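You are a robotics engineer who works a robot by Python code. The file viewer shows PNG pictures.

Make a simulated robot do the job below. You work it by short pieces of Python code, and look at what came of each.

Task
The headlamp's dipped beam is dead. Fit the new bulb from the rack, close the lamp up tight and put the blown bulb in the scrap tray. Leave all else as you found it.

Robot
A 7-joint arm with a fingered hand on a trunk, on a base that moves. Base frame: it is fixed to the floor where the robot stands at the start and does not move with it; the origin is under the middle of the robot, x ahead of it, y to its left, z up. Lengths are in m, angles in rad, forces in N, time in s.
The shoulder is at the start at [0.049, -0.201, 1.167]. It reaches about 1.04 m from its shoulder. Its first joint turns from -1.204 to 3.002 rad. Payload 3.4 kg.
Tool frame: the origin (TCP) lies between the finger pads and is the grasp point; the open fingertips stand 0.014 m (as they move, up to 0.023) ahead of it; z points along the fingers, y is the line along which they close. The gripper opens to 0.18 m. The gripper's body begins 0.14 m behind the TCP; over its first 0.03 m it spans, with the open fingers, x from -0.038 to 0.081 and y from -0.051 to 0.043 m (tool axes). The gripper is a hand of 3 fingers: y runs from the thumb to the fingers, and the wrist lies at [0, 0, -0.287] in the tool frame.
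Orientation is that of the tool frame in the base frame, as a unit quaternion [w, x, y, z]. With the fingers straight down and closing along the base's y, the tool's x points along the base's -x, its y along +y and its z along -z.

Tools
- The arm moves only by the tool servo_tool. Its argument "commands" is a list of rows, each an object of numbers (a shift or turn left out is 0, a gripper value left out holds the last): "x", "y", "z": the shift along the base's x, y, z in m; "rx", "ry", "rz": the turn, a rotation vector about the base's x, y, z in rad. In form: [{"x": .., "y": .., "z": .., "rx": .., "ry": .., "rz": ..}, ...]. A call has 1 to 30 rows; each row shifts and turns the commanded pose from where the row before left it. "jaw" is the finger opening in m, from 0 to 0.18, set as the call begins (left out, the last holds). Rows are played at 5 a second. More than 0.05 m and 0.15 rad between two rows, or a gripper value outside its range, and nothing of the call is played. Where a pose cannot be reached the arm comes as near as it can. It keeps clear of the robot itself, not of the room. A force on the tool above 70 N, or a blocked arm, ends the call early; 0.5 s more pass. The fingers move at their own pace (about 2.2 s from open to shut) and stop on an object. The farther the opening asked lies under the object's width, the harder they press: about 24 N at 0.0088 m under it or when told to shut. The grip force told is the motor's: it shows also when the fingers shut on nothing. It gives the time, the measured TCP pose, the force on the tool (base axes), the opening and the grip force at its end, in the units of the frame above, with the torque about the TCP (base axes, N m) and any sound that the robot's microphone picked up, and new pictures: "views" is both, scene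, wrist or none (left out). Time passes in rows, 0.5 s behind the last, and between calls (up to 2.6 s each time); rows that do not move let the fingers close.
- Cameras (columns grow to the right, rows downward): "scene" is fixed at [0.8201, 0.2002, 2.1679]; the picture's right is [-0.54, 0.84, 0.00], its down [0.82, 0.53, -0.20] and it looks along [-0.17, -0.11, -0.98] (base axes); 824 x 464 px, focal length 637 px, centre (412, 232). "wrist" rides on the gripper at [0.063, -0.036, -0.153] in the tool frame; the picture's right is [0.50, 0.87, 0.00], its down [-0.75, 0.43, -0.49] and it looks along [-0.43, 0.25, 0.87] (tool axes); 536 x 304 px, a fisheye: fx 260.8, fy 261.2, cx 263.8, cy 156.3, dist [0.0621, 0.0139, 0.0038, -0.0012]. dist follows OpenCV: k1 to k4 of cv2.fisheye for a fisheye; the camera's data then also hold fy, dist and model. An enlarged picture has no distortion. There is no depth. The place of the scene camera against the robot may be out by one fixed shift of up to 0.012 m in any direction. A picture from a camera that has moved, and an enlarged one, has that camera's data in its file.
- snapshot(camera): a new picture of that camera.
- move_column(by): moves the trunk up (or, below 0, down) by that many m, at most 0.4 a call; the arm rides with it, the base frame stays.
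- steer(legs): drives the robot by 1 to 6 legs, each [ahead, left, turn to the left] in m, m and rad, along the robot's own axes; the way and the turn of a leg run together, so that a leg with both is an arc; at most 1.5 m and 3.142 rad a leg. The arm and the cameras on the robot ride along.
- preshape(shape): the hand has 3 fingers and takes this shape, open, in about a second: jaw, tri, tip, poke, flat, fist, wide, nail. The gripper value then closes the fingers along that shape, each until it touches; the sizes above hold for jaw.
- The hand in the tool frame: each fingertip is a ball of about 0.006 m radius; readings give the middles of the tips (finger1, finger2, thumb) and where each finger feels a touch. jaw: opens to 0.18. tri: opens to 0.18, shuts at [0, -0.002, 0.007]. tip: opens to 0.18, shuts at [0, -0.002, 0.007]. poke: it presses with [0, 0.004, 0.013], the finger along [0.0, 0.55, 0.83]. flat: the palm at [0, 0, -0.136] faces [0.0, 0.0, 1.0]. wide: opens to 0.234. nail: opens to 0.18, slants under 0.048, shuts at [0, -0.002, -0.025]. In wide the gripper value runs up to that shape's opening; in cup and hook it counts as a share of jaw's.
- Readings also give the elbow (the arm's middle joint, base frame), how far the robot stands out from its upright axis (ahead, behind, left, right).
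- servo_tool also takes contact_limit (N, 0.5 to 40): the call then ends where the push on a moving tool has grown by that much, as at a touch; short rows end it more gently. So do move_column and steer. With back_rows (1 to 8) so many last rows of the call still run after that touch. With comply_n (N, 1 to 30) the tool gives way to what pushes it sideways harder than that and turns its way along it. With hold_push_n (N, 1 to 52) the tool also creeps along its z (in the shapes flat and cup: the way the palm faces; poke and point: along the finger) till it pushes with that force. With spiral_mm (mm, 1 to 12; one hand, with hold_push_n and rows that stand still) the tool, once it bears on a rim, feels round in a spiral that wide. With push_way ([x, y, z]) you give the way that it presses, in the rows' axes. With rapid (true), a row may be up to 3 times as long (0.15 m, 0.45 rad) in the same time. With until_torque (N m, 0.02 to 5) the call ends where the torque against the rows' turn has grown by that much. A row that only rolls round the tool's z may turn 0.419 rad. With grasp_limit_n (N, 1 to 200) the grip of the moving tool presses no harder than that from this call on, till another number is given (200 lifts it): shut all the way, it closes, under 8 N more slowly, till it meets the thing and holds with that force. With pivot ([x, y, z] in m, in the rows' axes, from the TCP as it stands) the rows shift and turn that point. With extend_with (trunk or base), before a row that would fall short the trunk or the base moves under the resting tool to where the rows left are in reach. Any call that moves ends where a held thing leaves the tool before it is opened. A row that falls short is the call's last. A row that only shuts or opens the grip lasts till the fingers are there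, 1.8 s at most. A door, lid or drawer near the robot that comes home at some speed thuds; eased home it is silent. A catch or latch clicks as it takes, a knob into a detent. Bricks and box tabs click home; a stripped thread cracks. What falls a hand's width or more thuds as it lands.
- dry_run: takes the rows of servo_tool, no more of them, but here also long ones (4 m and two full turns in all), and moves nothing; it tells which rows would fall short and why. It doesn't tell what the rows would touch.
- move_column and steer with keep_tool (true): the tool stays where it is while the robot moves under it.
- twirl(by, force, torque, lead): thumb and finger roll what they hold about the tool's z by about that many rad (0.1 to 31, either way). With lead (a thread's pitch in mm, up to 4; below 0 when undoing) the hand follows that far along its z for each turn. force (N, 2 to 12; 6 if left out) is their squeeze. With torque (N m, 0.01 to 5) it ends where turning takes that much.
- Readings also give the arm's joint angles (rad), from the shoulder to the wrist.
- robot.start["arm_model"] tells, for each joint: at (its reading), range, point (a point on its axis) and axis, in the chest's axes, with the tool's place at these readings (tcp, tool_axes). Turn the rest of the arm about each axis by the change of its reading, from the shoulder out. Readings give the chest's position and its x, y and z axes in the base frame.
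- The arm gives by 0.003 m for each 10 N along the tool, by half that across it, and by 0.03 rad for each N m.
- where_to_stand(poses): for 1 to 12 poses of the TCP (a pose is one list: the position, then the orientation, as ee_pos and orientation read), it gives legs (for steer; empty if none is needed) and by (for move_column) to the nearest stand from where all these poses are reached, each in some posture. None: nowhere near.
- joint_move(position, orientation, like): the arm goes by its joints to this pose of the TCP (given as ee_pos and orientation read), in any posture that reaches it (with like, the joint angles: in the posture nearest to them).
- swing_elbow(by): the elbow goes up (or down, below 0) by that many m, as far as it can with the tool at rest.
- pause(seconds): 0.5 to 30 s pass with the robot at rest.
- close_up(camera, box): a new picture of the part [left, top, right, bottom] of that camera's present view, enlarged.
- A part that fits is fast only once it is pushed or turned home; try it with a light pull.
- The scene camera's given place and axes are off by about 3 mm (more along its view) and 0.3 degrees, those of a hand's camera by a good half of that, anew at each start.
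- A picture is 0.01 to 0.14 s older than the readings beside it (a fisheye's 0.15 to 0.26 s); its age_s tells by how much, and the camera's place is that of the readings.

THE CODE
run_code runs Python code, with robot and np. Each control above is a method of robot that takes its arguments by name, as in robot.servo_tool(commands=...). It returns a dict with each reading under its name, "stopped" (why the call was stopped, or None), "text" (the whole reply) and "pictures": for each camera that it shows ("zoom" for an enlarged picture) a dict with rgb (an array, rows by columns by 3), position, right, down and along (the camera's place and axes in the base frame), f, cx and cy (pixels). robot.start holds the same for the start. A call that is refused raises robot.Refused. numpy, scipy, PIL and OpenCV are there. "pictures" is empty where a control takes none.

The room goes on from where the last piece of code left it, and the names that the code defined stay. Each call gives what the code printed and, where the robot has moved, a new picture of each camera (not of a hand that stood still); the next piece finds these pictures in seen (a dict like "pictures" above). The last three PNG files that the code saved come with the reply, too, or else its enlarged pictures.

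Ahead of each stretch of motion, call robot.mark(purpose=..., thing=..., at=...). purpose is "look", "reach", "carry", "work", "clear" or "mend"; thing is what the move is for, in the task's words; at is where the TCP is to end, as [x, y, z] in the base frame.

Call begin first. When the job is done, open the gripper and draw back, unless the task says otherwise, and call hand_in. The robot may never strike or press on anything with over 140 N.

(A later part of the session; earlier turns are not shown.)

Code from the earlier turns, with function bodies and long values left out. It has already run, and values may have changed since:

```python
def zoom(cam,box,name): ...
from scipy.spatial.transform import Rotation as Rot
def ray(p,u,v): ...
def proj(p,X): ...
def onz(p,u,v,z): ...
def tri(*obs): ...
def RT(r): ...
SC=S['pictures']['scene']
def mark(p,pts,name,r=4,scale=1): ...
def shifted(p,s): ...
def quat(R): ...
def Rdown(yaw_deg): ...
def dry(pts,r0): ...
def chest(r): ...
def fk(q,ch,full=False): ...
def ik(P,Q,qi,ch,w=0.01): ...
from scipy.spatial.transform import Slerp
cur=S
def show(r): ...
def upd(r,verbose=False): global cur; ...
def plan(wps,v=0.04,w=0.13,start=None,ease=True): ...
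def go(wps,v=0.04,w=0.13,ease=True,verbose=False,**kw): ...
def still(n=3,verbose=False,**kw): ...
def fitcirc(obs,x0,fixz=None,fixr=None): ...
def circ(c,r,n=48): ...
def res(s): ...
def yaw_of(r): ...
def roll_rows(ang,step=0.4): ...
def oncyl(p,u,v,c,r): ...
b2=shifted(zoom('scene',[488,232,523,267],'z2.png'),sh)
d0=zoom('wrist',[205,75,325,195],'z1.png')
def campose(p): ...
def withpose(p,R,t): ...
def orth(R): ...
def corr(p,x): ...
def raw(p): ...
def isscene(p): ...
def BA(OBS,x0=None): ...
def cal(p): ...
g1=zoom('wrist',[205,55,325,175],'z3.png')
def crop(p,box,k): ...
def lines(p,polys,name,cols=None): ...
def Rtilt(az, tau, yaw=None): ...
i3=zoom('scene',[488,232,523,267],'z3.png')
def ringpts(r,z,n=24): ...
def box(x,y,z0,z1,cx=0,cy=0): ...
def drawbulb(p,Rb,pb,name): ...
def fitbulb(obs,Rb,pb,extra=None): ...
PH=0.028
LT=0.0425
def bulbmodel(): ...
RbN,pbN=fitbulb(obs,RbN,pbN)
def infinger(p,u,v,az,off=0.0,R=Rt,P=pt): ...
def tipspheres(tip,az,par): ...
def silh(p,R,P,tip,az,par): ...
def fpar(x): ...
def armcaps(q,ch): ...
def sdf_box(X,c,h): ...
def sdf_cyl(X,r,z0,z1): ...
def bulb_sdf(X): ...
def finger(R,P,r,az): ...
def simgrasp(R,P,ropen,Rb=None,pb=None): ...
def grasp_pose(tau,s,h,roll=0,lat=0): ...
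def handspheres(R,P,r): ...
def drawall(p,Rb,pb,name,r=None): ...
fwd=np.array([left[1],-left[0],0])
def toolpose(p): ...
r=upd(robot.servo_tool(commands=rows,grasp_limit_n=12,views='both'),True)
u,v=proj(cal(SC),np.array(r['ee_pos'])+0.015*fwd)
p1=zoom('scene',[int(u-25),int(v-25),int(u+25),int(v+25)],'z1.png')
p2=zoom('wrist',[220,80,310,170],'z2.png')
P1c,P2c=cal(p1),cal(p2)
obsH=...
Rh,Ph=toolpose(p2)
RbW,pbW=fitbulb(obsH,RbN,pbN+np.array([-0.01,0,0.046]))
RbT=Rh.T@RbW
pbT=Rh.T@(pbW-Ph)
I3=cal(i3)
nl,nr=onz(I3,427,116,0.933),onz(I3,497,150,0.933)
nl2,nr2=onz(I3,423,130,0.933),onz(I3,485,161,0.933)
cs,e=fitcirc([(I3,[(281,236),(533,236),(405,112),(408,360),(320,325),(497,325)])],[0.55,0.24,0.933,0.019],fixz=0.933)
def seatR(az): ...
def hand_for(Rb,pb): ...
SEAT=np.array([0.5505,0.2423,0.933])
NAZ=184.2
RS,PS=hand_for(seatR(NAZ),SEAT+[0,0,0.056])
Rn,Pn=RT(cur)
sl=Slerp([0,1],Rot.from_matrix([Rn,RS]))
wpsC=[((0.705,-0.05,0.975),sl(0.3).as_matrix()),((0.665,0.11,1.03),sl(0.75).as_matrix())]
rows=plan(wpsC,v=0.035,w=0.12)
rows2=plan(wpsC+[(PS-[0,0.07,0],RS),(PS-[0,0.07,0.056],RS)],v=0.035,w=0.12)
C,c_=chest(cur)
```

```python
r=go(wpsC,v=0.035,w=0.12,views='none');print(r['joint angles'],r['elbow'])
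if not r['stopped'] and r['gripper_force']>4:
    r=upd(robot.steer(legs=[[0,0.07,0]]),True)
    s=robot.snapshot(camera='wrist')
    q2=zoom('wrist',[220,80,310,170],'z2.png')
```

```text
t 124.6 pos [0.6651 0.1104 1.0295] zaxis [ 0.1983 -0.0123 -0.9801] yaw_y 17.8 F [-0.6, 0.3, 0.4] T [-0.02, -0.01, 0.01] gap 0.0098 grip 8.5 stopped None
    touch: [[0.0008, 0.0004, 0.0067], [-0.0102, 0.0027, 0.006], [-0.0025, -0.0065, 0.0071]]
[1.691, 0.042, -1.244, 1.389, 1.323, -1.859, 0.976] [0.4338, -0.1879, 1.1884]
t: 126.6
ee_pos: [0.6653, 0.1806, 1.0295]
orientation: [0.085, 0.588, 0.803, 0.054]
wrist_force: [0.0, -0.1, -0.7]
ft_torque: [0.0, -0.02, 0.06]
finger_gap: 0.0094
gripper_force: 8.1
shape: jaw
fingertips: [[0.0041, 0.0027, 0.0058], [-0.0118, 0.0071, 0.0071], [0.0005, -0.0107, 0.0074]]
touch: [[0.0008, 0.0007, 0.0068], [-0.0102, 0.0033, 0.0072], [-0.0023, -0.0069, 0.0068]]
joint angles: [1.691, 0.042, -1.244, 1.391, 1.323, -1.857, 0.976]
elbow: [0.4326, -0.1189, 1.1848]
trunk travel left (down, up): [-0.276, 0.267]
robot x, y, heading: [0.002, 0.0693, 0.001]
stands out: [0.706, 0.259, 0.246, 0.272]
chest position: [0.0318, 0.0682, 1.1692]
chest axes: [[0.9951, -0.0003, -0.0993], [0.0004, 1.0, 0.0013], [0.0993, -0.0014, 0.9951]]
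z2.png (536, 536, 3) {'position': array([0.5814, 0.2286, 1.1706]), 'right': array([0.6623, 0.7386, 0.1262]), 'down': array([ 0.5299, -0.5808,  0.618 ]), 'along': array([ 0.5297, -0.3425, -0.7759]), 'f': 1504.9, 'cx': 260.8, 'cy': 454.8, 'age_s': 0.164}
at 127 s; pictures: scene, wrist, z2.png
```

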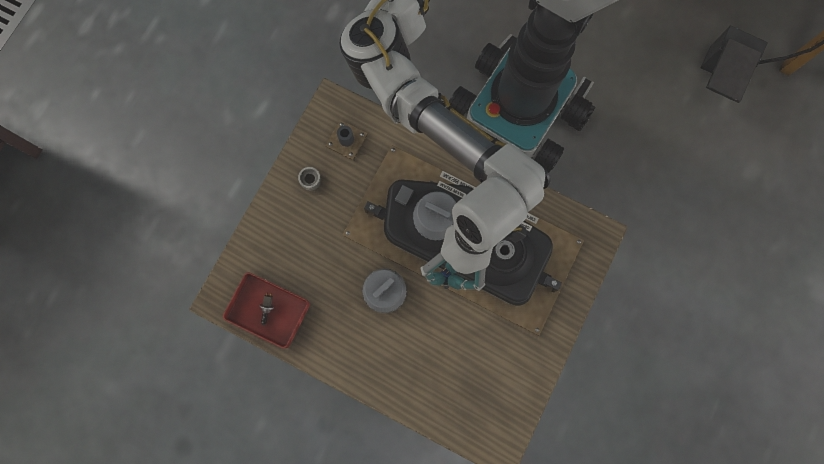

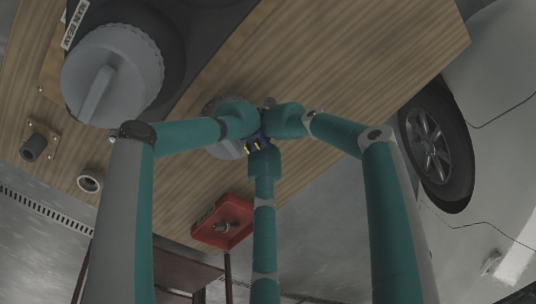

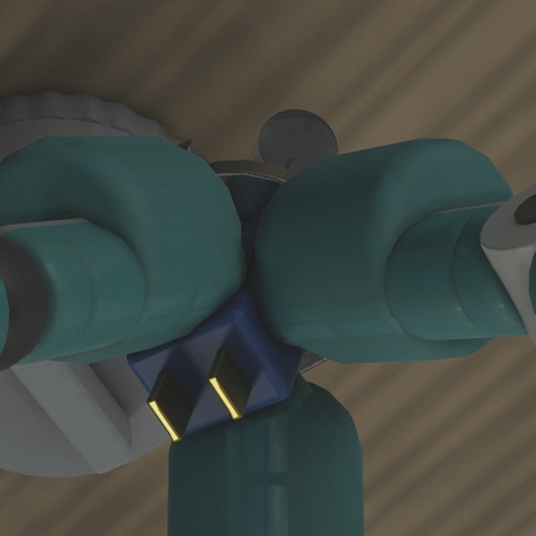

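```python
def refit(p,pts,extra_obs=()):
    global RbT,pbT
    Rh,Ph=toolpose(p);pc=cal(p)
    ms=[(.003,-.004,PH),(-.003,-.004,PH),(.003,.004,PH),(-.003,.004,PH),(0,0,-.037),(.0184,-.003,-.0025)]
    ob=[(pc,m,uv[0],uv[1]) for m,uv in zip(ms,pts) if uv is not None]+list(extra_obs)
    R0_,p0_=Rh@RbT,Ph+Rh@pbT
    Rw,pw=fitbulb(ob,R0_,p0_,extra=lambda R,t:np.array([(t-p0_)@pc['along']/0.0002]))
    RbT=Rh.T@Rw;pbT=Rh.T@(pw-Ph);print(RbT,pbT,'angle',np.degrees(np.arccos(-RbT[2,2])))
    return Rw,pw
Rw,pw=refit(q2,[(209,379),(238,420),(147,401),(176,441),(298,148),(190,139)])
drawbulb(cal(q2),Rw,pw,'z3.png')
RS,PS=hand_for(seatR(NAZ),SEAT+[0,0,0.055])
wps=[(PS+np.array([0.03,-0.015,0.014]),Slerp([0,1],Rot.from_matrix([RT(cur)[0],RS]))(0.8).as_matrix()),(PS,RS)]
print(robot.dry_run(commands=plan(wps,v=0.025,w=0.1))['text'])
rows=plan(wps,v=0.025,w=0.1)+[{'x':0.0}]
r=upd(robot.servo_tool(commands=rows,views='both'));print(r['joint angles'])
s1=zoom('wrist',[220,70,310,160],'z1.png')
s2=zoom('scene',[483,227,533,277],'z2.png')
```

```text
res [-1.4 -0.5 -2.5 -0.8  2.   0.3  1.3 -0.3 -1.  -0.8  1.6  2.2 -0.8]
[[ 0.4959 -0.8362 -0.2345]
 [-0.8677 -0.4877 -0.0964]
 [-0.0338  0.2513 -0.9674]] [-0.0051 -0.0001  0.0217] angle 14.659918914330913
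every row is in reach
fingertips at the last pose, as now bent (base frame): [[0.547, 0.255, 1.001], [0.559, 0.244, 1.003], [0.539, 0.244, 1.002]]
t 129.6 pos [0.5459 0.2506 1.0084] zaxis [ 0.0488 -0.2461 -0.968 ] yaw_y 33.3 F [-0.5, -0.5, -0.2] T [-0.01, 0.0, 0.01] gap 0.0096 grip 8.4 stopped None
    touch: [[0.0008, 0.0, 0.0071], [-0.0105, 0.0029, 0.0068], [-0.0027, -0.0071, 0.0075]]
[1.972, -0.195, -1.599, 1.304, 1.806, -1.81, 0.894]
z1.png (536, 536, 3) {'position': array([0.4742, 0.317 , 1.1459]), 'right': array([ 0.4431,  0.8741, -0.1989]), 'down': array([ 0.7547, -0.2441,  0.609 ]), 'along': array([ 0.4838, -0.42  , -0.7678]), 'f': 1495.1, 'cx': 260.5, 'cy': 513.8, 'age_s': 0.185}
z2.png (464, 824, 3) {'position': array([0.8201, 0.2002, 2.1679]), 'right': array([-0.5394,  0.8421,  0.    ]), 'down': array([ 0.8248,  0.5283, -0.2016]), 'along': array([-0.1698, -0.1088, -0.9795]), 'f': 5915.2, 'cx': -478.9, 'cy': 46.4, 'age_s': 0.113}
at 130 s; pictures: scene, wrist, z3.png, z1.png, z2.png
```

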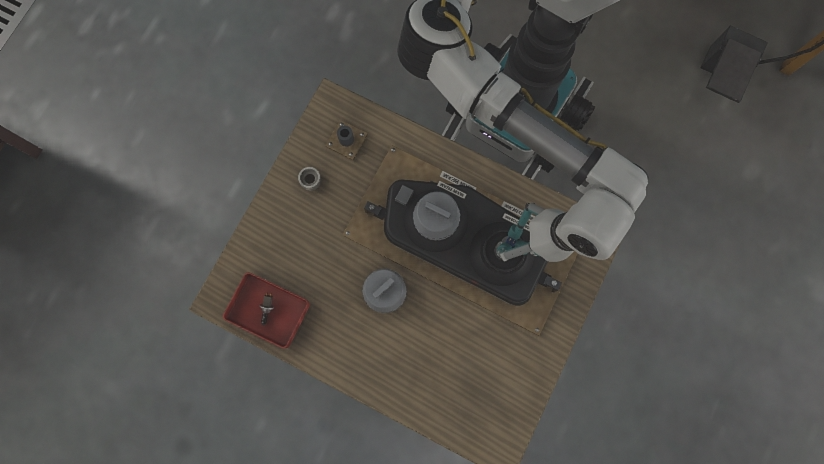

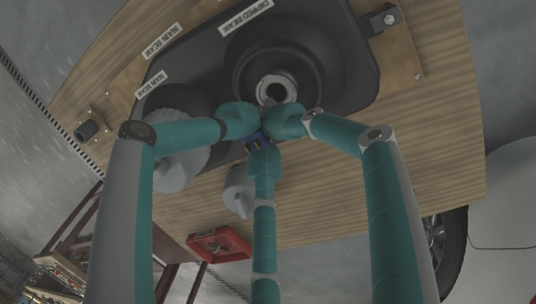

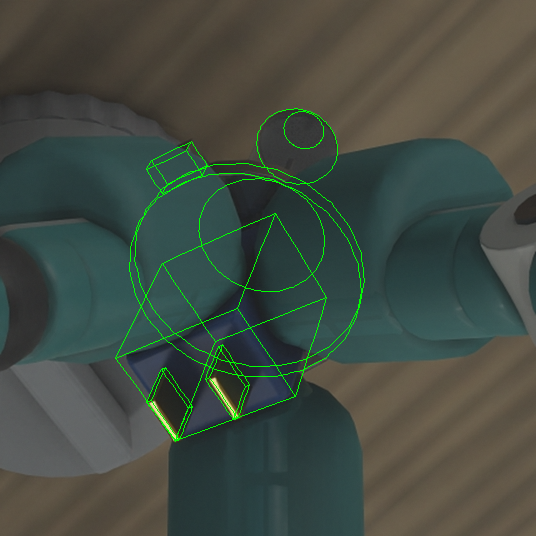

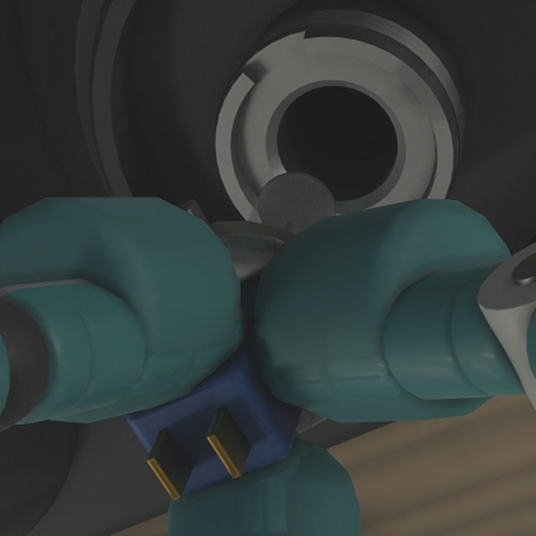

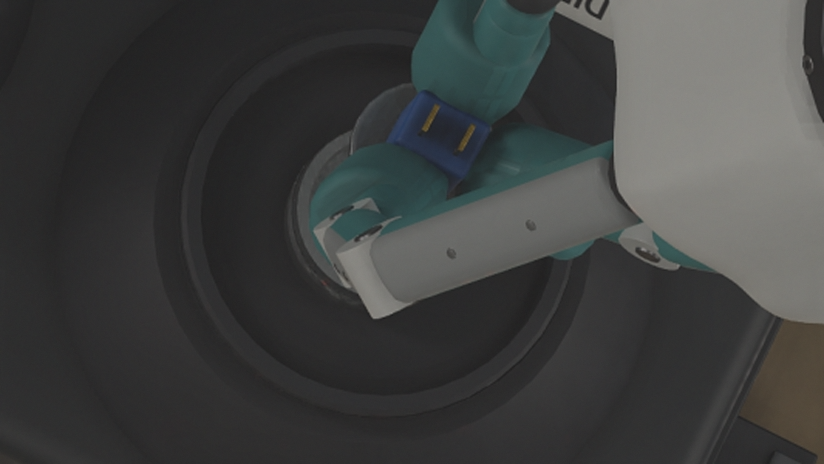

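```python
S1,S2=cal(s1),cal(s2)
ex=[(S2,(.003,.004,PH),437,106),(S2,(-.003,.004,PH),425,132),(S2,(.003,-.004,PH),473,125),(S2,(-.003,-.004,PH),462,151)]
Rw,pw=refit(s1,[(208,439),(236,478),(148,461),(176,499),(296,209),(191,201)],ex)
print('bulb',pw,'axis',Rw[:,2],'tab az',np.degrees(np.arctan2(Rw[1,0],Rw[0,0]))%360,'tip',pw+Rw@[0,0,-LT])
print('seat from wrist',fitcirc([(S1,[(216,150),(330,25),(452,150),(240,72),(410,58),(235,205)])],[0.55,0.24,0.933,0.0185],fixz=0.933))
print('seat from wrist, fixed r',fitcirc([(S1,[(216,150),(330,25),(452,150),(240,72),(410,58),(235,205)])],[0.55,0.24,0.933,0.0185],fixr=0.0185))
print('bore',fitcirc([(S1,[(277,145),(338,85),(398,145),(345,202)])],[0.55,0.24,0.929,0.0095],fixz=0.929))
nn=[onz(S1,242,72,0.933),onz(S1,304,32,0.933)];m=(nn[0]+nn[1])/2-SEAT;print('notch',np.degrees(np.arctan2(m[1],m[0]))%360,np.linalg.norm(nn[0]-nn[1]))
ml=[[Rw@x+pw for x in poly] for poly in bulbmodel()]+[[SEAT+x for x in ringpts(0.0185,0)],[SEAT+x for x in ringpts(0.0095,-0.004)]]
lines(S1,ml,'z1.png');lines(S2,ml,'z2.png')
```

```text
res [  0.8  -3.3   0.9  -1.    1.5  -1.5   2.    0.6  -0.8   2.4   0.1  -0.5  -2.8  -0.4  -4.4  -0.2  -2.6  -0.3  -5.2  -0.1 -11.3]
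[[ 0.4962 -0.8411 -0.2155]
 [-0.8679 -0.4867 -0.0995]
 [-0.0211  0.2364 -0.9715]] [-0.0044 -0.0005  0.0195] angle 13.700455674032918
bulb [0.5494 0.2402 0.9896] axis [-0.0115  0.0116  1.    ] tab az 184.18305095355498 tip [0.5499 0.2397 0.9471]
seat from wrist (array([0.5497, 0.2422, 0.933 , 0.0187]), array([-0.16,  0.5 , -0.28, -0.54,  0.08,  0.4 ]))
seat from wrist, fixed r (array([0.5489, 0.2431, 0.9355, 0.0185]), array([-0.16,  0.49, -0.29, -0.53,  0.07,  0.38]))
bore (array([0.5509, 0.2418, 0.929 , 0.0097]), array([-0.07,  0.08, -0.08,  0.08]))
notch 186.23675619656055 0.01163137525475067
at 130 s; pictures: z1.png, z2.png
```

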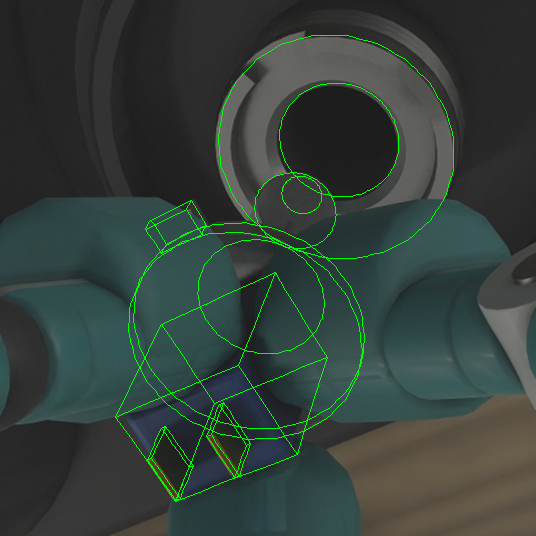

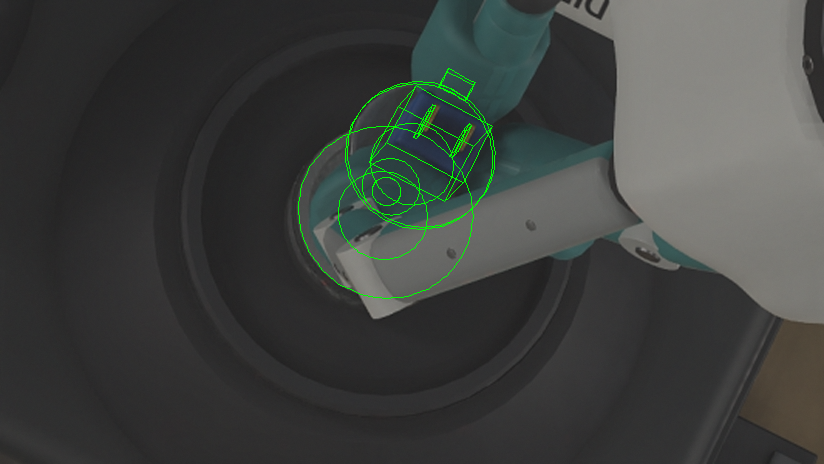

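```python
rows=[{'x':0.0006,'y':0.0008,'z':-0.003,'rz':0.005},{'x':0.0006,'y':0.0008,'z':-0.004,'rz':0.005}]+[{'z':-0.005}]*6+[{'z':-0.003},{'z':0.0}]
r=upd(robot.servo_tool(commands=rows,contact_limit=2.5,views='both'),True)
t1=zoom('wrist',[220,70,310,160],'z1.png')
t2=zoom('scene',[483,227,533,277],'z2.png')
```

```text
t: 131.9
ee_pos: [0.5478, 0.2537, 0.9686]
orientation: [0.082, 0.462, 0.878, -0.097]
wrist_force: [-0.2, -0.2, -0.1]
ft_torque: [0.0, -0.01, 0.01]
finger_gap: 0.0096
gripper_force: 8.6
shape: jaw
fingertips: [[0.0039, 0.0028, 0.0061], [-0.0118, 0.0071, 0.0071], [0.0005, -0.0107, 0.0074]]
touch: [[0.0003, 0.0, 0.0071], [-0.01, 0.0023, 0.0071], [-0.0022, -0.007, 0.007]]
joint angles: [1.922, -0.199, -1.653, 1.326, 1.772, -1.752, 0.901]
elbow: [0.4097, -0.0237, 1.2573]
joints allow a turn about the tool's z of: [2.269, -3.84]
trunk travel left (down, up): [-0.276, 0.267]
robot x, y, heading: [0.002, 0.0691, 0.001]
stands out: [0.608, 0.259, 0.305, 0.271]
chest position: [0.0327, 0.0699, 1.1697]
chest axes: [[0.995, -0.0004, -0.0996], [0.0004, 1.0, 0.0005], [0.0996, -0.0006, 0.995]]
z1.png (536, 536, 3) {'position': array([0.4752, 0.3194, 1.1061]), 'right': array([ 0.4359,  0.8774, -0.2002]), 'down': array([ 0.7554, -0.2358,  0.6114]), 'along': array([ 0.4893, -0.4178, -0.7656]), 'f': 1495.1, 'cx': 260.5, 'cy': 513.8, 'age_s': 0.18}
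z2.png (464, 824, 3) {'position': array([0.8201, 0.2002, 2.1679]), 'right': array([-0.5394,  0.8421,  0.    ]), 'down': array([ 0.8248,  0.5283, -0.2016]), 'along': array([-0.1698, -0.1088, -0.9795]), 'f': 5915.2, 'cx': -478.9, 'cy': 46.4, 'age_s': 0.141}
at 132 s; pictures: scene, wrist, z1.png, z2.png
```

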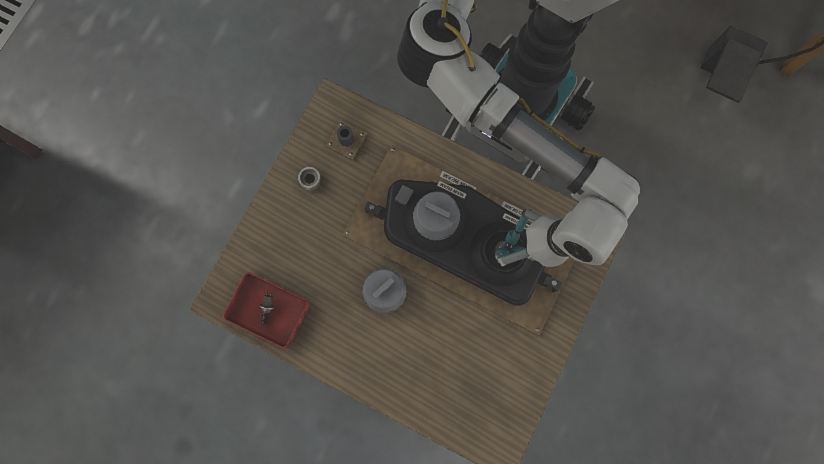

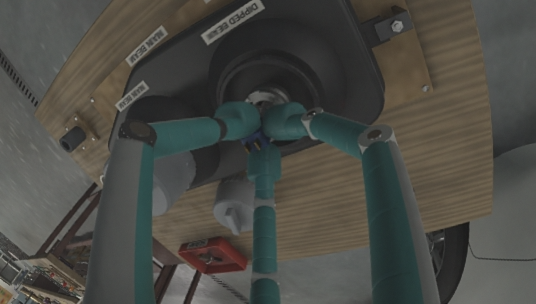

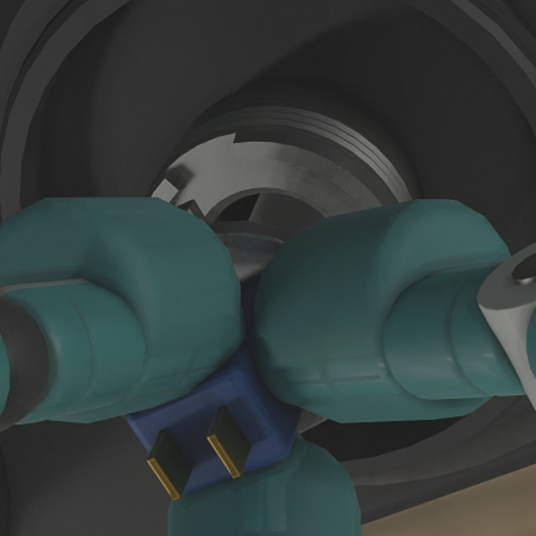

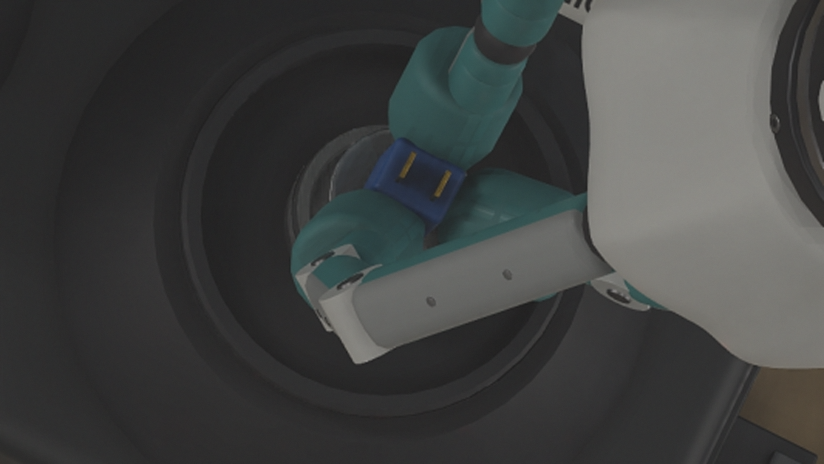

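```python
T2=cal(t2);Rh,Ph=toolpose(t1);Rw,pw=Rh@RbT,Ph+Rh@pbT;print('model',pw,Rw[:,2])
zp=pw[2]+PH
pp=np.array([onz(T2,u,v,zp) for u,v in [(413,153),(402,178),(449,171),(438,196)]]);c_=pp.mean(0)-Rw[:,2]*PH
po=np.array([onz(cal(b2),u,v,0.933+PH) for u,v in [(418,174),(404,208),(468,198),(454,233)]]).mean(0)
print('scene',c_,'old bulb',po)
dxy=SEAT[:2]-0.5*(c_[:2]+pw[:2]);print(dxy)
dxy=np.clip(dxy,-0.0012,0.0012)
robot.mark(purpose='work',thing='new bulb',at=[0.547,0.253,0.952])
rows=[{'x':float(dxy[0]),'y':float(dxy[1]),'z':-0.001}]+[{'z':-0.002}]*11
r=upd(robot.servo_tool(commands=rows,contact_limit=3,views='both'),True)
t3=zoom('wrist',[220,70,310,160],'z1.png')
t4=zoom('scene',[483,227,533,277],'z2.png')
Rh,Ph=toolpose(t3);print('flange at',Ph+Rh@pbT)
```

```text
model [0.5514 0.2428 0.9502] [-0.0139  0.0142  0.9999]
scene [0.5502 0.2431 0.9502] old bulb [0.5505 0.2422 0.961 ]
[-0.0003 -0.0006]
t: 134.8
ee_pos: [0.5475, 0.2527, 0.9511]
orientation: [0.082, 0.462, 0.878, -0.097]
wrist_force: [0.6, 0.2, 2.2]
ft_torque: [0.03, 0.02, -0.03]
finger_gap: 0.0096
gripper_force: 10.8
shape: jaw
fingertips: [[0.0039, 0.0028, 0.0061], [-0.0125, 0.0055, 0.0059], [0.0005, -0.0107, 0.0074]]
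touch: [[0.0014, -0.0004, 0.0069], [-0.0097, 0.0032, 0.0054], [-0.0013, -0.0066, 0.0074]]
joint angles: [1.895, -0.195, -1.667, 1.342, 1.751, -1.735, 0.911]
elbow: [0.4117, -0.0248, 1.2456]
joints allow a turn about the tool's z of: [2.094, -3.84]
trunk travel left (down, up): [-0.275, 0.267]
robot x, y, heading: [0.002, 0.0691, 0.001]
stands out: [0.607, 0.259, 0.304, 0.271]
chest position: [0.0325, 0.0699, 1.1697]
chest axes: [[0.995, -0.0004, -0.0994], [0.0004, 1.0, 0.0005], [0.0994, -0.0006, 0.995]]
stopped in row 12: the force on the tool changed by as much as was asked; the commanded pose now lies on the row's line, as far along as the tool got
z1.png (536, 536, 3) {'position': array([0.4744, 0.318 , 1.0885]), 'right': array([ 0.4359,  0.8771, -0.2019]), 'down': array([ 0.757 , -0.2358,  0.6094]), 'along': array([ 0.4869, -0.4185, -0.7667]), 'f': 1495.1, 'cx': 260.5, 'cy': 513.8, 'age_s': 0.158}
z2.png (464, 824, 3) {'position': array([0.8201, 0.2002, 2.1679]), 'right': array([-0.5394,  0.8421,  0.    ]), 'down': array([ 0.8248,  0.5283, -0.2016]), 'along': array([-0.1698, -0.1088, -0.9795]), 'f': 5915.2, 'cx': -478.9, 'cy': 46.4, 'age_s': 0.119}
flange at [0.5501 0.2413 0.9325]
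at 135 s; pictures: scene, wrist, z1.png, z2.png
```

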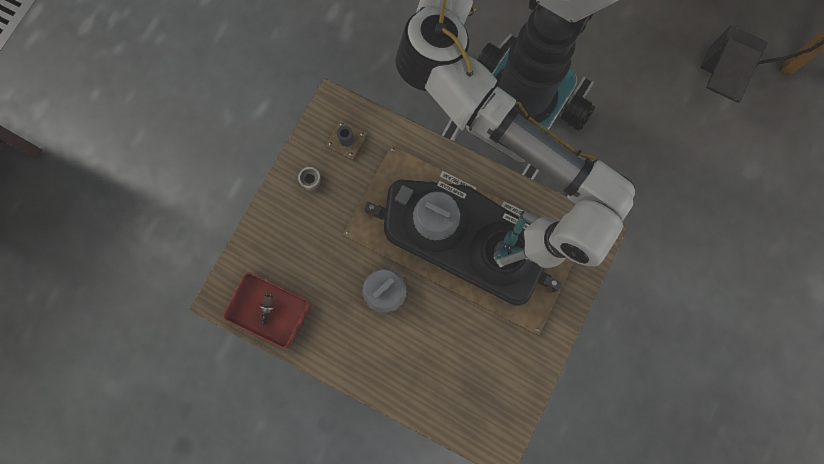

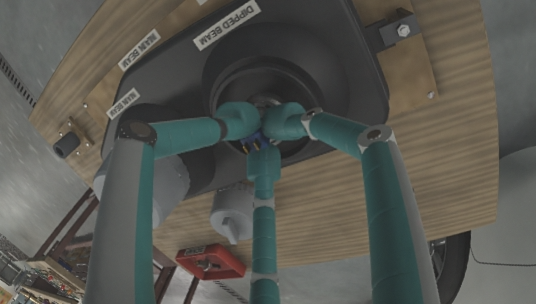

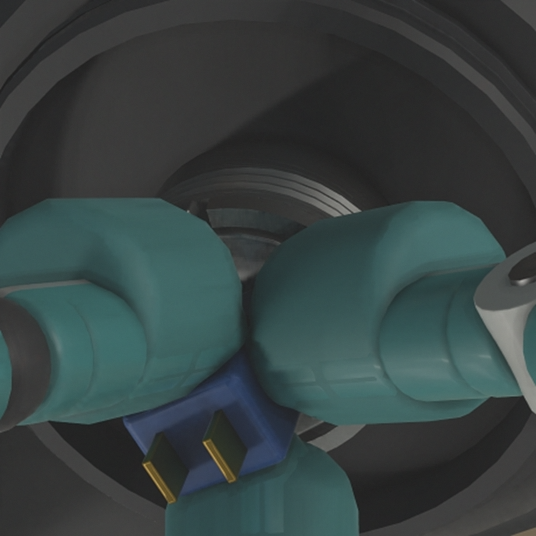

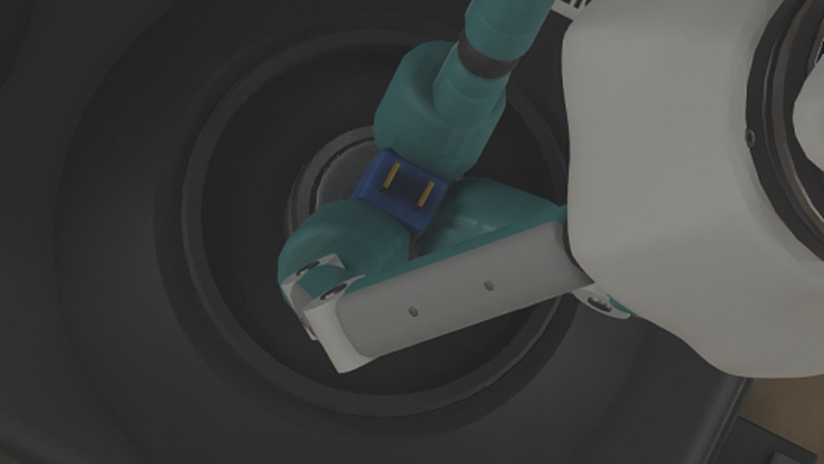

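```python
Rn,Pn=RT(cur)
robot.mark(purpose='clear',thing='new bulb',at=[0.546,0.257,0.99])
rows=[{'x':0.0}]*2+plan([(Pn+np.array([-0.001,0.004,0.038]),Rn)],v=0.014)+[{'x':0.0}]
r=upd(robot.servo_tool(commands=rows,jaw=0.036,views='both'),True)
u,v=proj(r['pictures']['wrist'],SEAT+[0,0,0.008])
u1=zoom('wrist',[int(u-32),int(v-32),int(u+32),int(v+32)],'z1.png')
u2=zoom('scene',[488,232,523,267],'z2.png')
drawbulb(cal(u1),seatR(NAZ),SEAT,'z3.png')
```

```text
t: 138.1
ee_pos: [0.5471, 0.2568, 0.9888]
orientation: [0.082, 0.462, 0.878, -0.097]
wrist_force: [-0.1, 0.2, 0.7]
ft_torque: [0.02, 0.01, 0.01]
finger_gap: 0.0378
gripper_force: 0.0
shape: jaw
fingertips: [[0.0208, 0.0117, 0.0076], [-0.0206, 0.0115, 0.0069], [-0.0003, -0.0253, 0.007]]
joint angles: [1.937, -0.211, -1.618, 1.3, 1.777, -1.791, 0.892]
elbow: [0.4061, -0.0187, 1.265]
joints allow a turn about the tool's z of: [2.269, -3.84]
trunk travel left (down, up): [-0.275, 0.267]
robot x, y, heading: [0.002, 0.0691, 0.001]
stands out: [0.612, 0.259, 0.309, 0.271]
chest position: [0.0326, 0.07, 1.1697]
chest axes: [[0.995, -0.0004, -0.0995], [0.0004, 1.0, 0.0005], [0.0995, -0.0005, 0.995]]
z1.png (536, 536, 3) {'position': array([0.4733, 0.3241, 1.126 ]), 'right': array([ 0.4369,  0.8769, -0.2005]), 'down': array([ 0.7564, -0.2376,  0.6095]), 'along': array([ 0.4867, -0.418 , -0.767 ]), 'f': 1999.5, 'cx': 282.2, 'cy': 607.6, 'age_s': 0.174}
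z2.png (464, 824, 3) {'position': array([0.8201, 0.2002, 2.1679]), 'right': array([-0.5394,  0.8421,  0.    ]), 'down': array([ 0.8248,  0.5283, -0.2016]), 'along': array([-0.1698, -0.1088, -0.9795]), 'f': 8450.3, 'cx': -827.5, 'cy': -0.0, 'age_s': 0.135}
at 138 s; pictures: scene, wrist, z1.png, z2.png, z3.png
```

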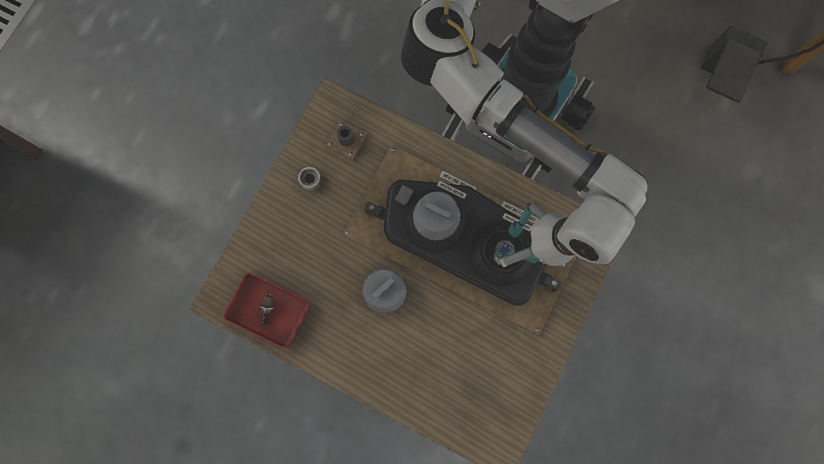

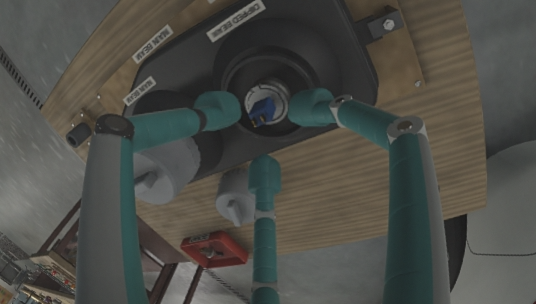

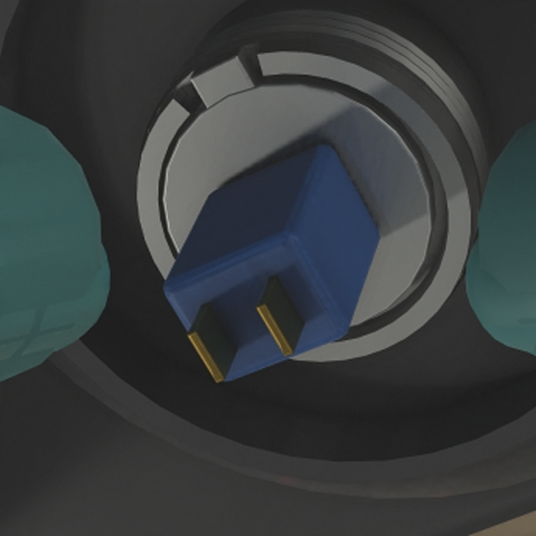

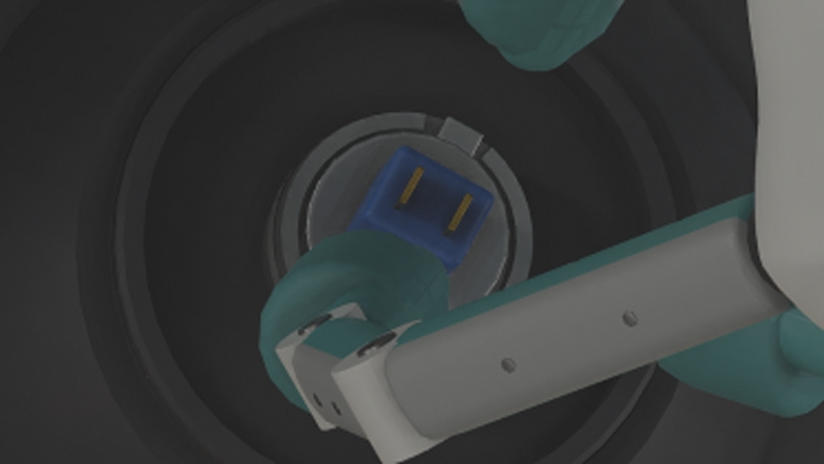

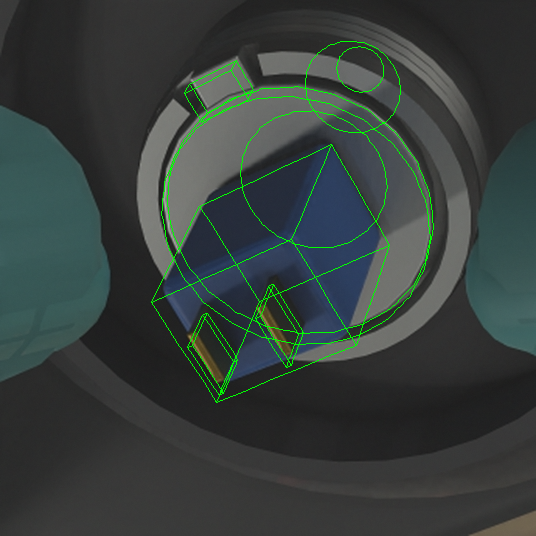

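```python
G1=cal(g1)
print('ring on table',fitcirc([(G1,[(135,265),(265,142),(390,262),(260,387),(175,177),(352,180),(172,352),(352,350)])],[0.62,-0.195,0.825,0.024],fixr=0.0237))
robot.mark(purpose='reach',thing='bulb retaining ring',at=[0.6205,-0.1948,0.822])
wps=[((0.56,0.20,1.025),Rtilt(275,8,48)),((0.595,0.0,1.025),Rdown(90)),((0.6205,-0.1948,0.90),Rdown(135)),((0.6205,-0.1948,0.86),Rdown(140))]
print(robot.dry_run(commands=plan(wps))['text'])
r=upd(robot.servo_tool(commands=plan(wps),jaw=0.064,views='both'));print(r['joint angles'])
v1=zoom('wrist',[205,55,325,175],'z1.png')
v2=zoom('scene',[488,232,523,267],'z2.png')
mark(cal(v1),circ([0.6205,-0.1948,0.827],0.0237),'z3.png',r=2)
```

```text
ring on table (array([ 0.6198, -0.1956,  0.8236,  0.024 ]), array([-0.11,  0.24,  0.11,  0.08, -0.12, -0.15,  0.1 , -0.16]))
every row is in reach
fingertips at the last pose, as now bent (base frame): [[0.597, -0.204, 0.852], [0.624, -0.172, 0.852], [0.639, -0.212, 0.852]]
t 142.0 pos [ 0.6207 -0.1965  0.8588] zaxis [-0.0062  0.0037 -1.    ] yaw_y 140.2 F [0.4, 0.7, 0.0] T [-0.01, -0.03, 0.0] gap 0.0645 grip 0.0 stopped None
[1.606, 0.88, -1.529, 1.775, 1.532, -1.574, -1.552]
z1.png (536, 536, 3) {'position': array([ 0.6083, -0.2693,  1.0118]), 'right': array([-0.985 ,  0.1721,  0.0065]), 'down': array([0.1526, 0.855 , 0.4957]), 'along': array([ 0.0798,  0.4893, -0.8684]), 'f': 1101.2, 'cx': 262.1, 'cy': 453.9, 'age_s': 0.163}
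z2.png (464, 824, 3) {'position': array([0.8201, 0.2002, 2.1679]), 'right': array([-0.5394,  0.8421,  0.    ]), 'down': array([ 0.8248,  0.5283, -0.2016]), 'along': array([-0.1698, -0.1088, -0.9795]), 'f': 8450.3, 'cx': -827.5, 'cy': -0.0, 'age_s': 0.124}
at 142 s; pictures: scene, wrist, z1.png, z2.png, z3.png
```

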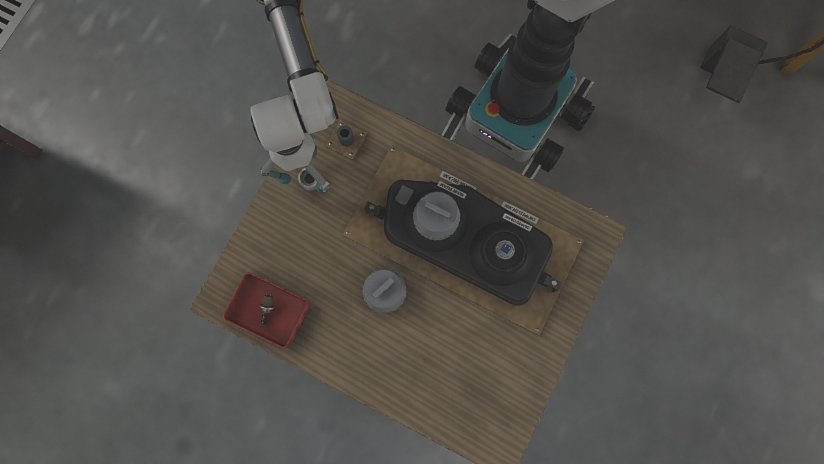

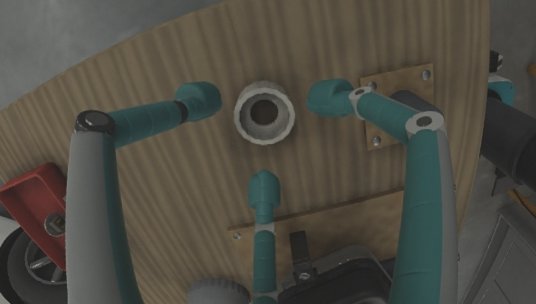

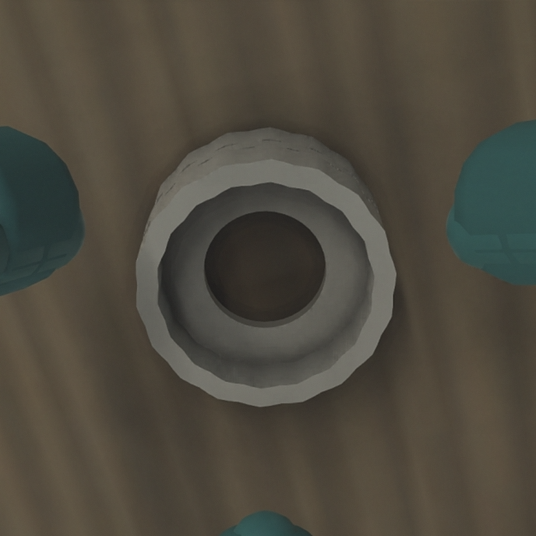

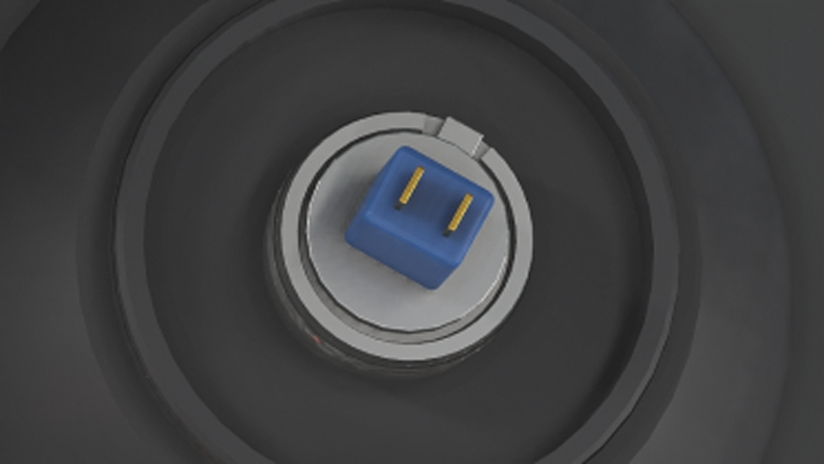

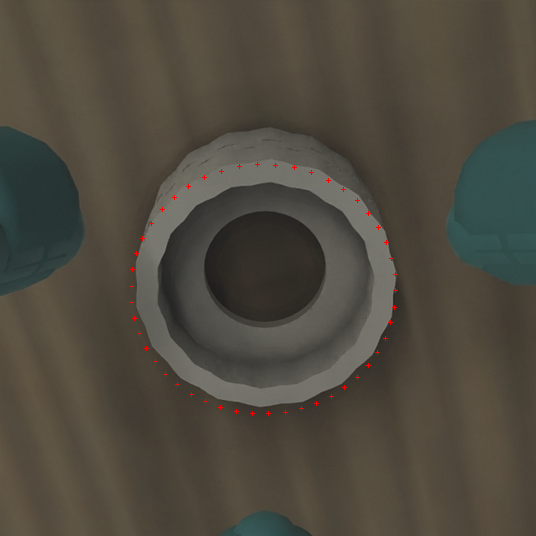

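```python
Rh,Ph=toolpose(v1);print(Ph)
rows=plan([((0.620,-0.1953,0.823),Rdown(140))],v=0.012,start=(Rh,Ph))
r=upd(robot.servo_tool(commands=rows,contact_limit=5,views='wrist'));print(toolpose(r['pictures']['wrist'])[1])
r=still(3,jaw=0.033,grasp_limit_n=200,views='wrist',verbose=True)
w1=zoom('wrist',[205,75,325,195],'z1.png')
Rh,Ph=toolpose(w1);print(Ph,Rh[:,2])
for Y in (240,250,255): print(Y,ik(np.array([0.5505,0.2425,0.96]),Rdown(Y),np.array([1.7,-0.1,-1.4,1.4,1.55,-1.7,-2.8]),chest(cur))[0])
```

```text
[ 0.62   -0.1975  0.8578]
t 144.0 pos [ 0.6202 -0.1943  0.8242] zaxis [ 0.0071 -0.0011 -1.    ] yaw_y 140.1 F [-0.1, 0.5, 0.5] T [0.01, -0.03, 0.0] gap 0.0645 grip 0.2 stopped None
[ 0.6203 -0.195   0.8243]
t: 145.3
ee_pos: [0.6202, -0.1942, 0.8238]
orientation: [0.003, -0.423, 0.906, -0.003]
wrist_force: [-0.2, -0.7, 0.2]
mean force: [-0.2, -0.15, 0.16]
ft_torque: [-0.02, -0.01, 0.02]
finger_gap: 0.0437
gripper_force: 24.1
shape: jaw
fingertips: [[0.0232, 0.0139, 0.0066], [-0.0234, 0.0134, 0.0059], [0.0001, -0.0234, 0.0047]]
touch: [[0.02, 0.0117, 0.0069], [-0.0206, 0.0117, 0.0063], [0.0005, -0.0208, 0.0047]]
joint angles: [1.552, 0.878, -1.546, 1.784, 1.47, -1.52, -1.538]
elbow: [0.3165, -0.4087, 1.1355]
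joints allow a turn about the tool's z of: [4.538, -1.396]
trunk travel left (down, up): [-0.275, 0.267]
robot x, y, heading: [0.002, 0.0691, 0.001]
stands out: [0.684, 0.257, 0.246, 0.555]
chest position: [0.0337, 0.0655, 1.1671]
chest axes: [[0.9949, 0.0, -0.1009], [0.0004, 1.0, 0.0046], [0.1009, -0.0047, 0.9949]]
z1.png (536, 536, 3) {'position': array([ 0.6065, -0.2657,  0.9783]), 'right': array([-0.9851,  0.1719, -0.0079]), 'down': array([0.1459, 0.8585, 0.4918]), 'along': array([ 0.0914,  0.4832, -0.8707]), 'f': 1117.3, 'cx': 262.3, 'cy': 364.4, 'age_s': 0.163}
[ 0.6202 -0.195   0.8239] [ 0.0078 -0.0021 -1.    ]
240 [ 1.701  -0.0067 -1.3968  1.5074  1.5921 -1.7505 -2.6706]
250 [ 1.7001 -0.0068 -1.3957  1.5074  1.5912 -1.7515 -2.8451]
255 [ 1.6996 -0.0069 -1.3952  1.5074  1.5907 -1.752  -2.9323]
at 145 s; pictures: scene, wrist, z1.png
```

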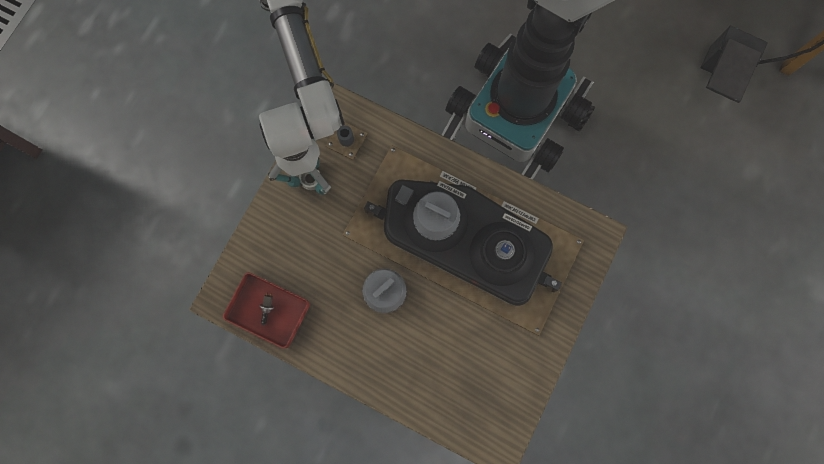

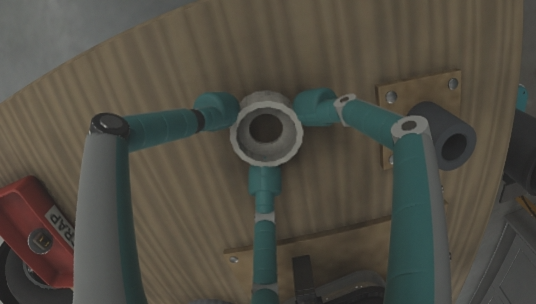

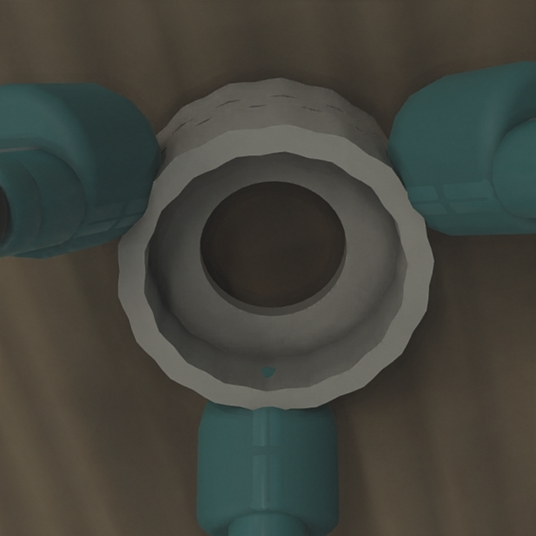

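```python
def ring_in_tool(p,pts,r=0.0237,fixz=None):
    Rh,Ph=toolpose(p);pc=cal(p);Rc,tc=campose(pc)
    pt_=withpose(pc,Rh.T@Rc,Rh.T@(tc-Ph))
    x,e=fitcirc([(pt_,pts)],[0,0,0,r],fixr=r,fixz=fixz);return x[:3],e
ro,e=ring_in_tool(w1,[(118,270),(275,125),(434,262),(272,410),(165,163),(388,165),(160,368),(390,366)]);print(ro,e)
print('tight',ring_in_tool(d0,[(104,270),(262,130),(421,272),(262,418),(150,168),(378,170),(148,374),(378,375)]))
r_ringpick=cur
robot.mark(purpose='carry',thing='bulb retaining ring',at=[0.5505,0.2423,0.953])
Yr=252;RR=Rdown(Yr);off=RR@np.array([ro[0],ro[1],0])
T=np.array([SEAT[0],SEAT[1],0.994])-off
wps=[((0.6202,-0.195,0.87),Rdown(140)),((0.60,-0.03,1.025),Rdown(185)),((0.565,0.17,1.032),Rdown(232)),((T[0],T[1],1.008),RR),(T,RR)]
rows=plan(wps)+[{'x':0.0}];print(len(rows),robot.dry_run(commands=rows)['text'])
r=upd(robot.servo_tool(commands=rows,views='both'));print(r['joint angles'],r['fingertips'])
w2=zoom('wrist',[205,60,325,180],'z1.png')
w3=zoom('scene',[483,222,533,272],'z2.png')
```

```text
[-0.0004  0.0019 -0.0022] [-0.1  -0.26  0.1  -0.24  0.18  0.06  0.21  0.04]
tight (array([-0.0014,  0.0003, -0.0043]), array([-0.11, -0.29, -0.24, -0.05,  0.26,  0.25, -0.  ,  0.17]))
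20 every row is in reach
fingertips at the last pose, as now bent (base frame): [[0.569, 0.224, 0.988], [0.525, 0.239, 0.989], [0.559, 0.267, 0.99]]
t 149.7 pos [0.5514 0.2435 0.9956] zaxis [ 0. -0. -1.] yaw_y -107.8 F [-0.3, 0.3, -0.2] T [-0.02, -0.01, 0.0] gap 0.0443 grip 23.5 stopped None
    touch: [[0.0199, 0.012, 0.0059], [-0.0199, 0.0122, 0.0055], [0.0001, -0.0218, 0.0054]]
[1.798, -0.003, -1.424, 1.492, 1.691, -1.726, -2.887] [[0.0223, 0.0127, 0.0058], [-0.0234, 0.0134, 0.0059], [0.0002, -0.0249, 0.0052]]
z1.png (536, 536, 3) {'position': array([0.6214, 0.2592, 1.1498]), 'right': array([ 0.2104, -0.9776, -0.0007]), 'down': array([-0.8504, -0.1834,  0.4931]), 'along': array([-0.4822, -0.103 , -0.87  ]), 'f': 1105.5, 'cx': 262.1, 'cy': 431.7, 'age_s': 0.185}
z2.png (464, 824, 3) {'position': array([0.8201, 0.2002, 2.1679]), 'right': array([-0.5394,  0.8421,  0.    ]), 'down': array([ 0.8248,  0.5283, -0.2016]), 'along': array([-0.1698, -0.1088, -0.9795]), 'f': 5915.2, 'cx': -478.9, 'cy': 92.8, 'age_s': 0.113}
at 150 s; pictures: scene, wrist, z1.png, z2.png
```

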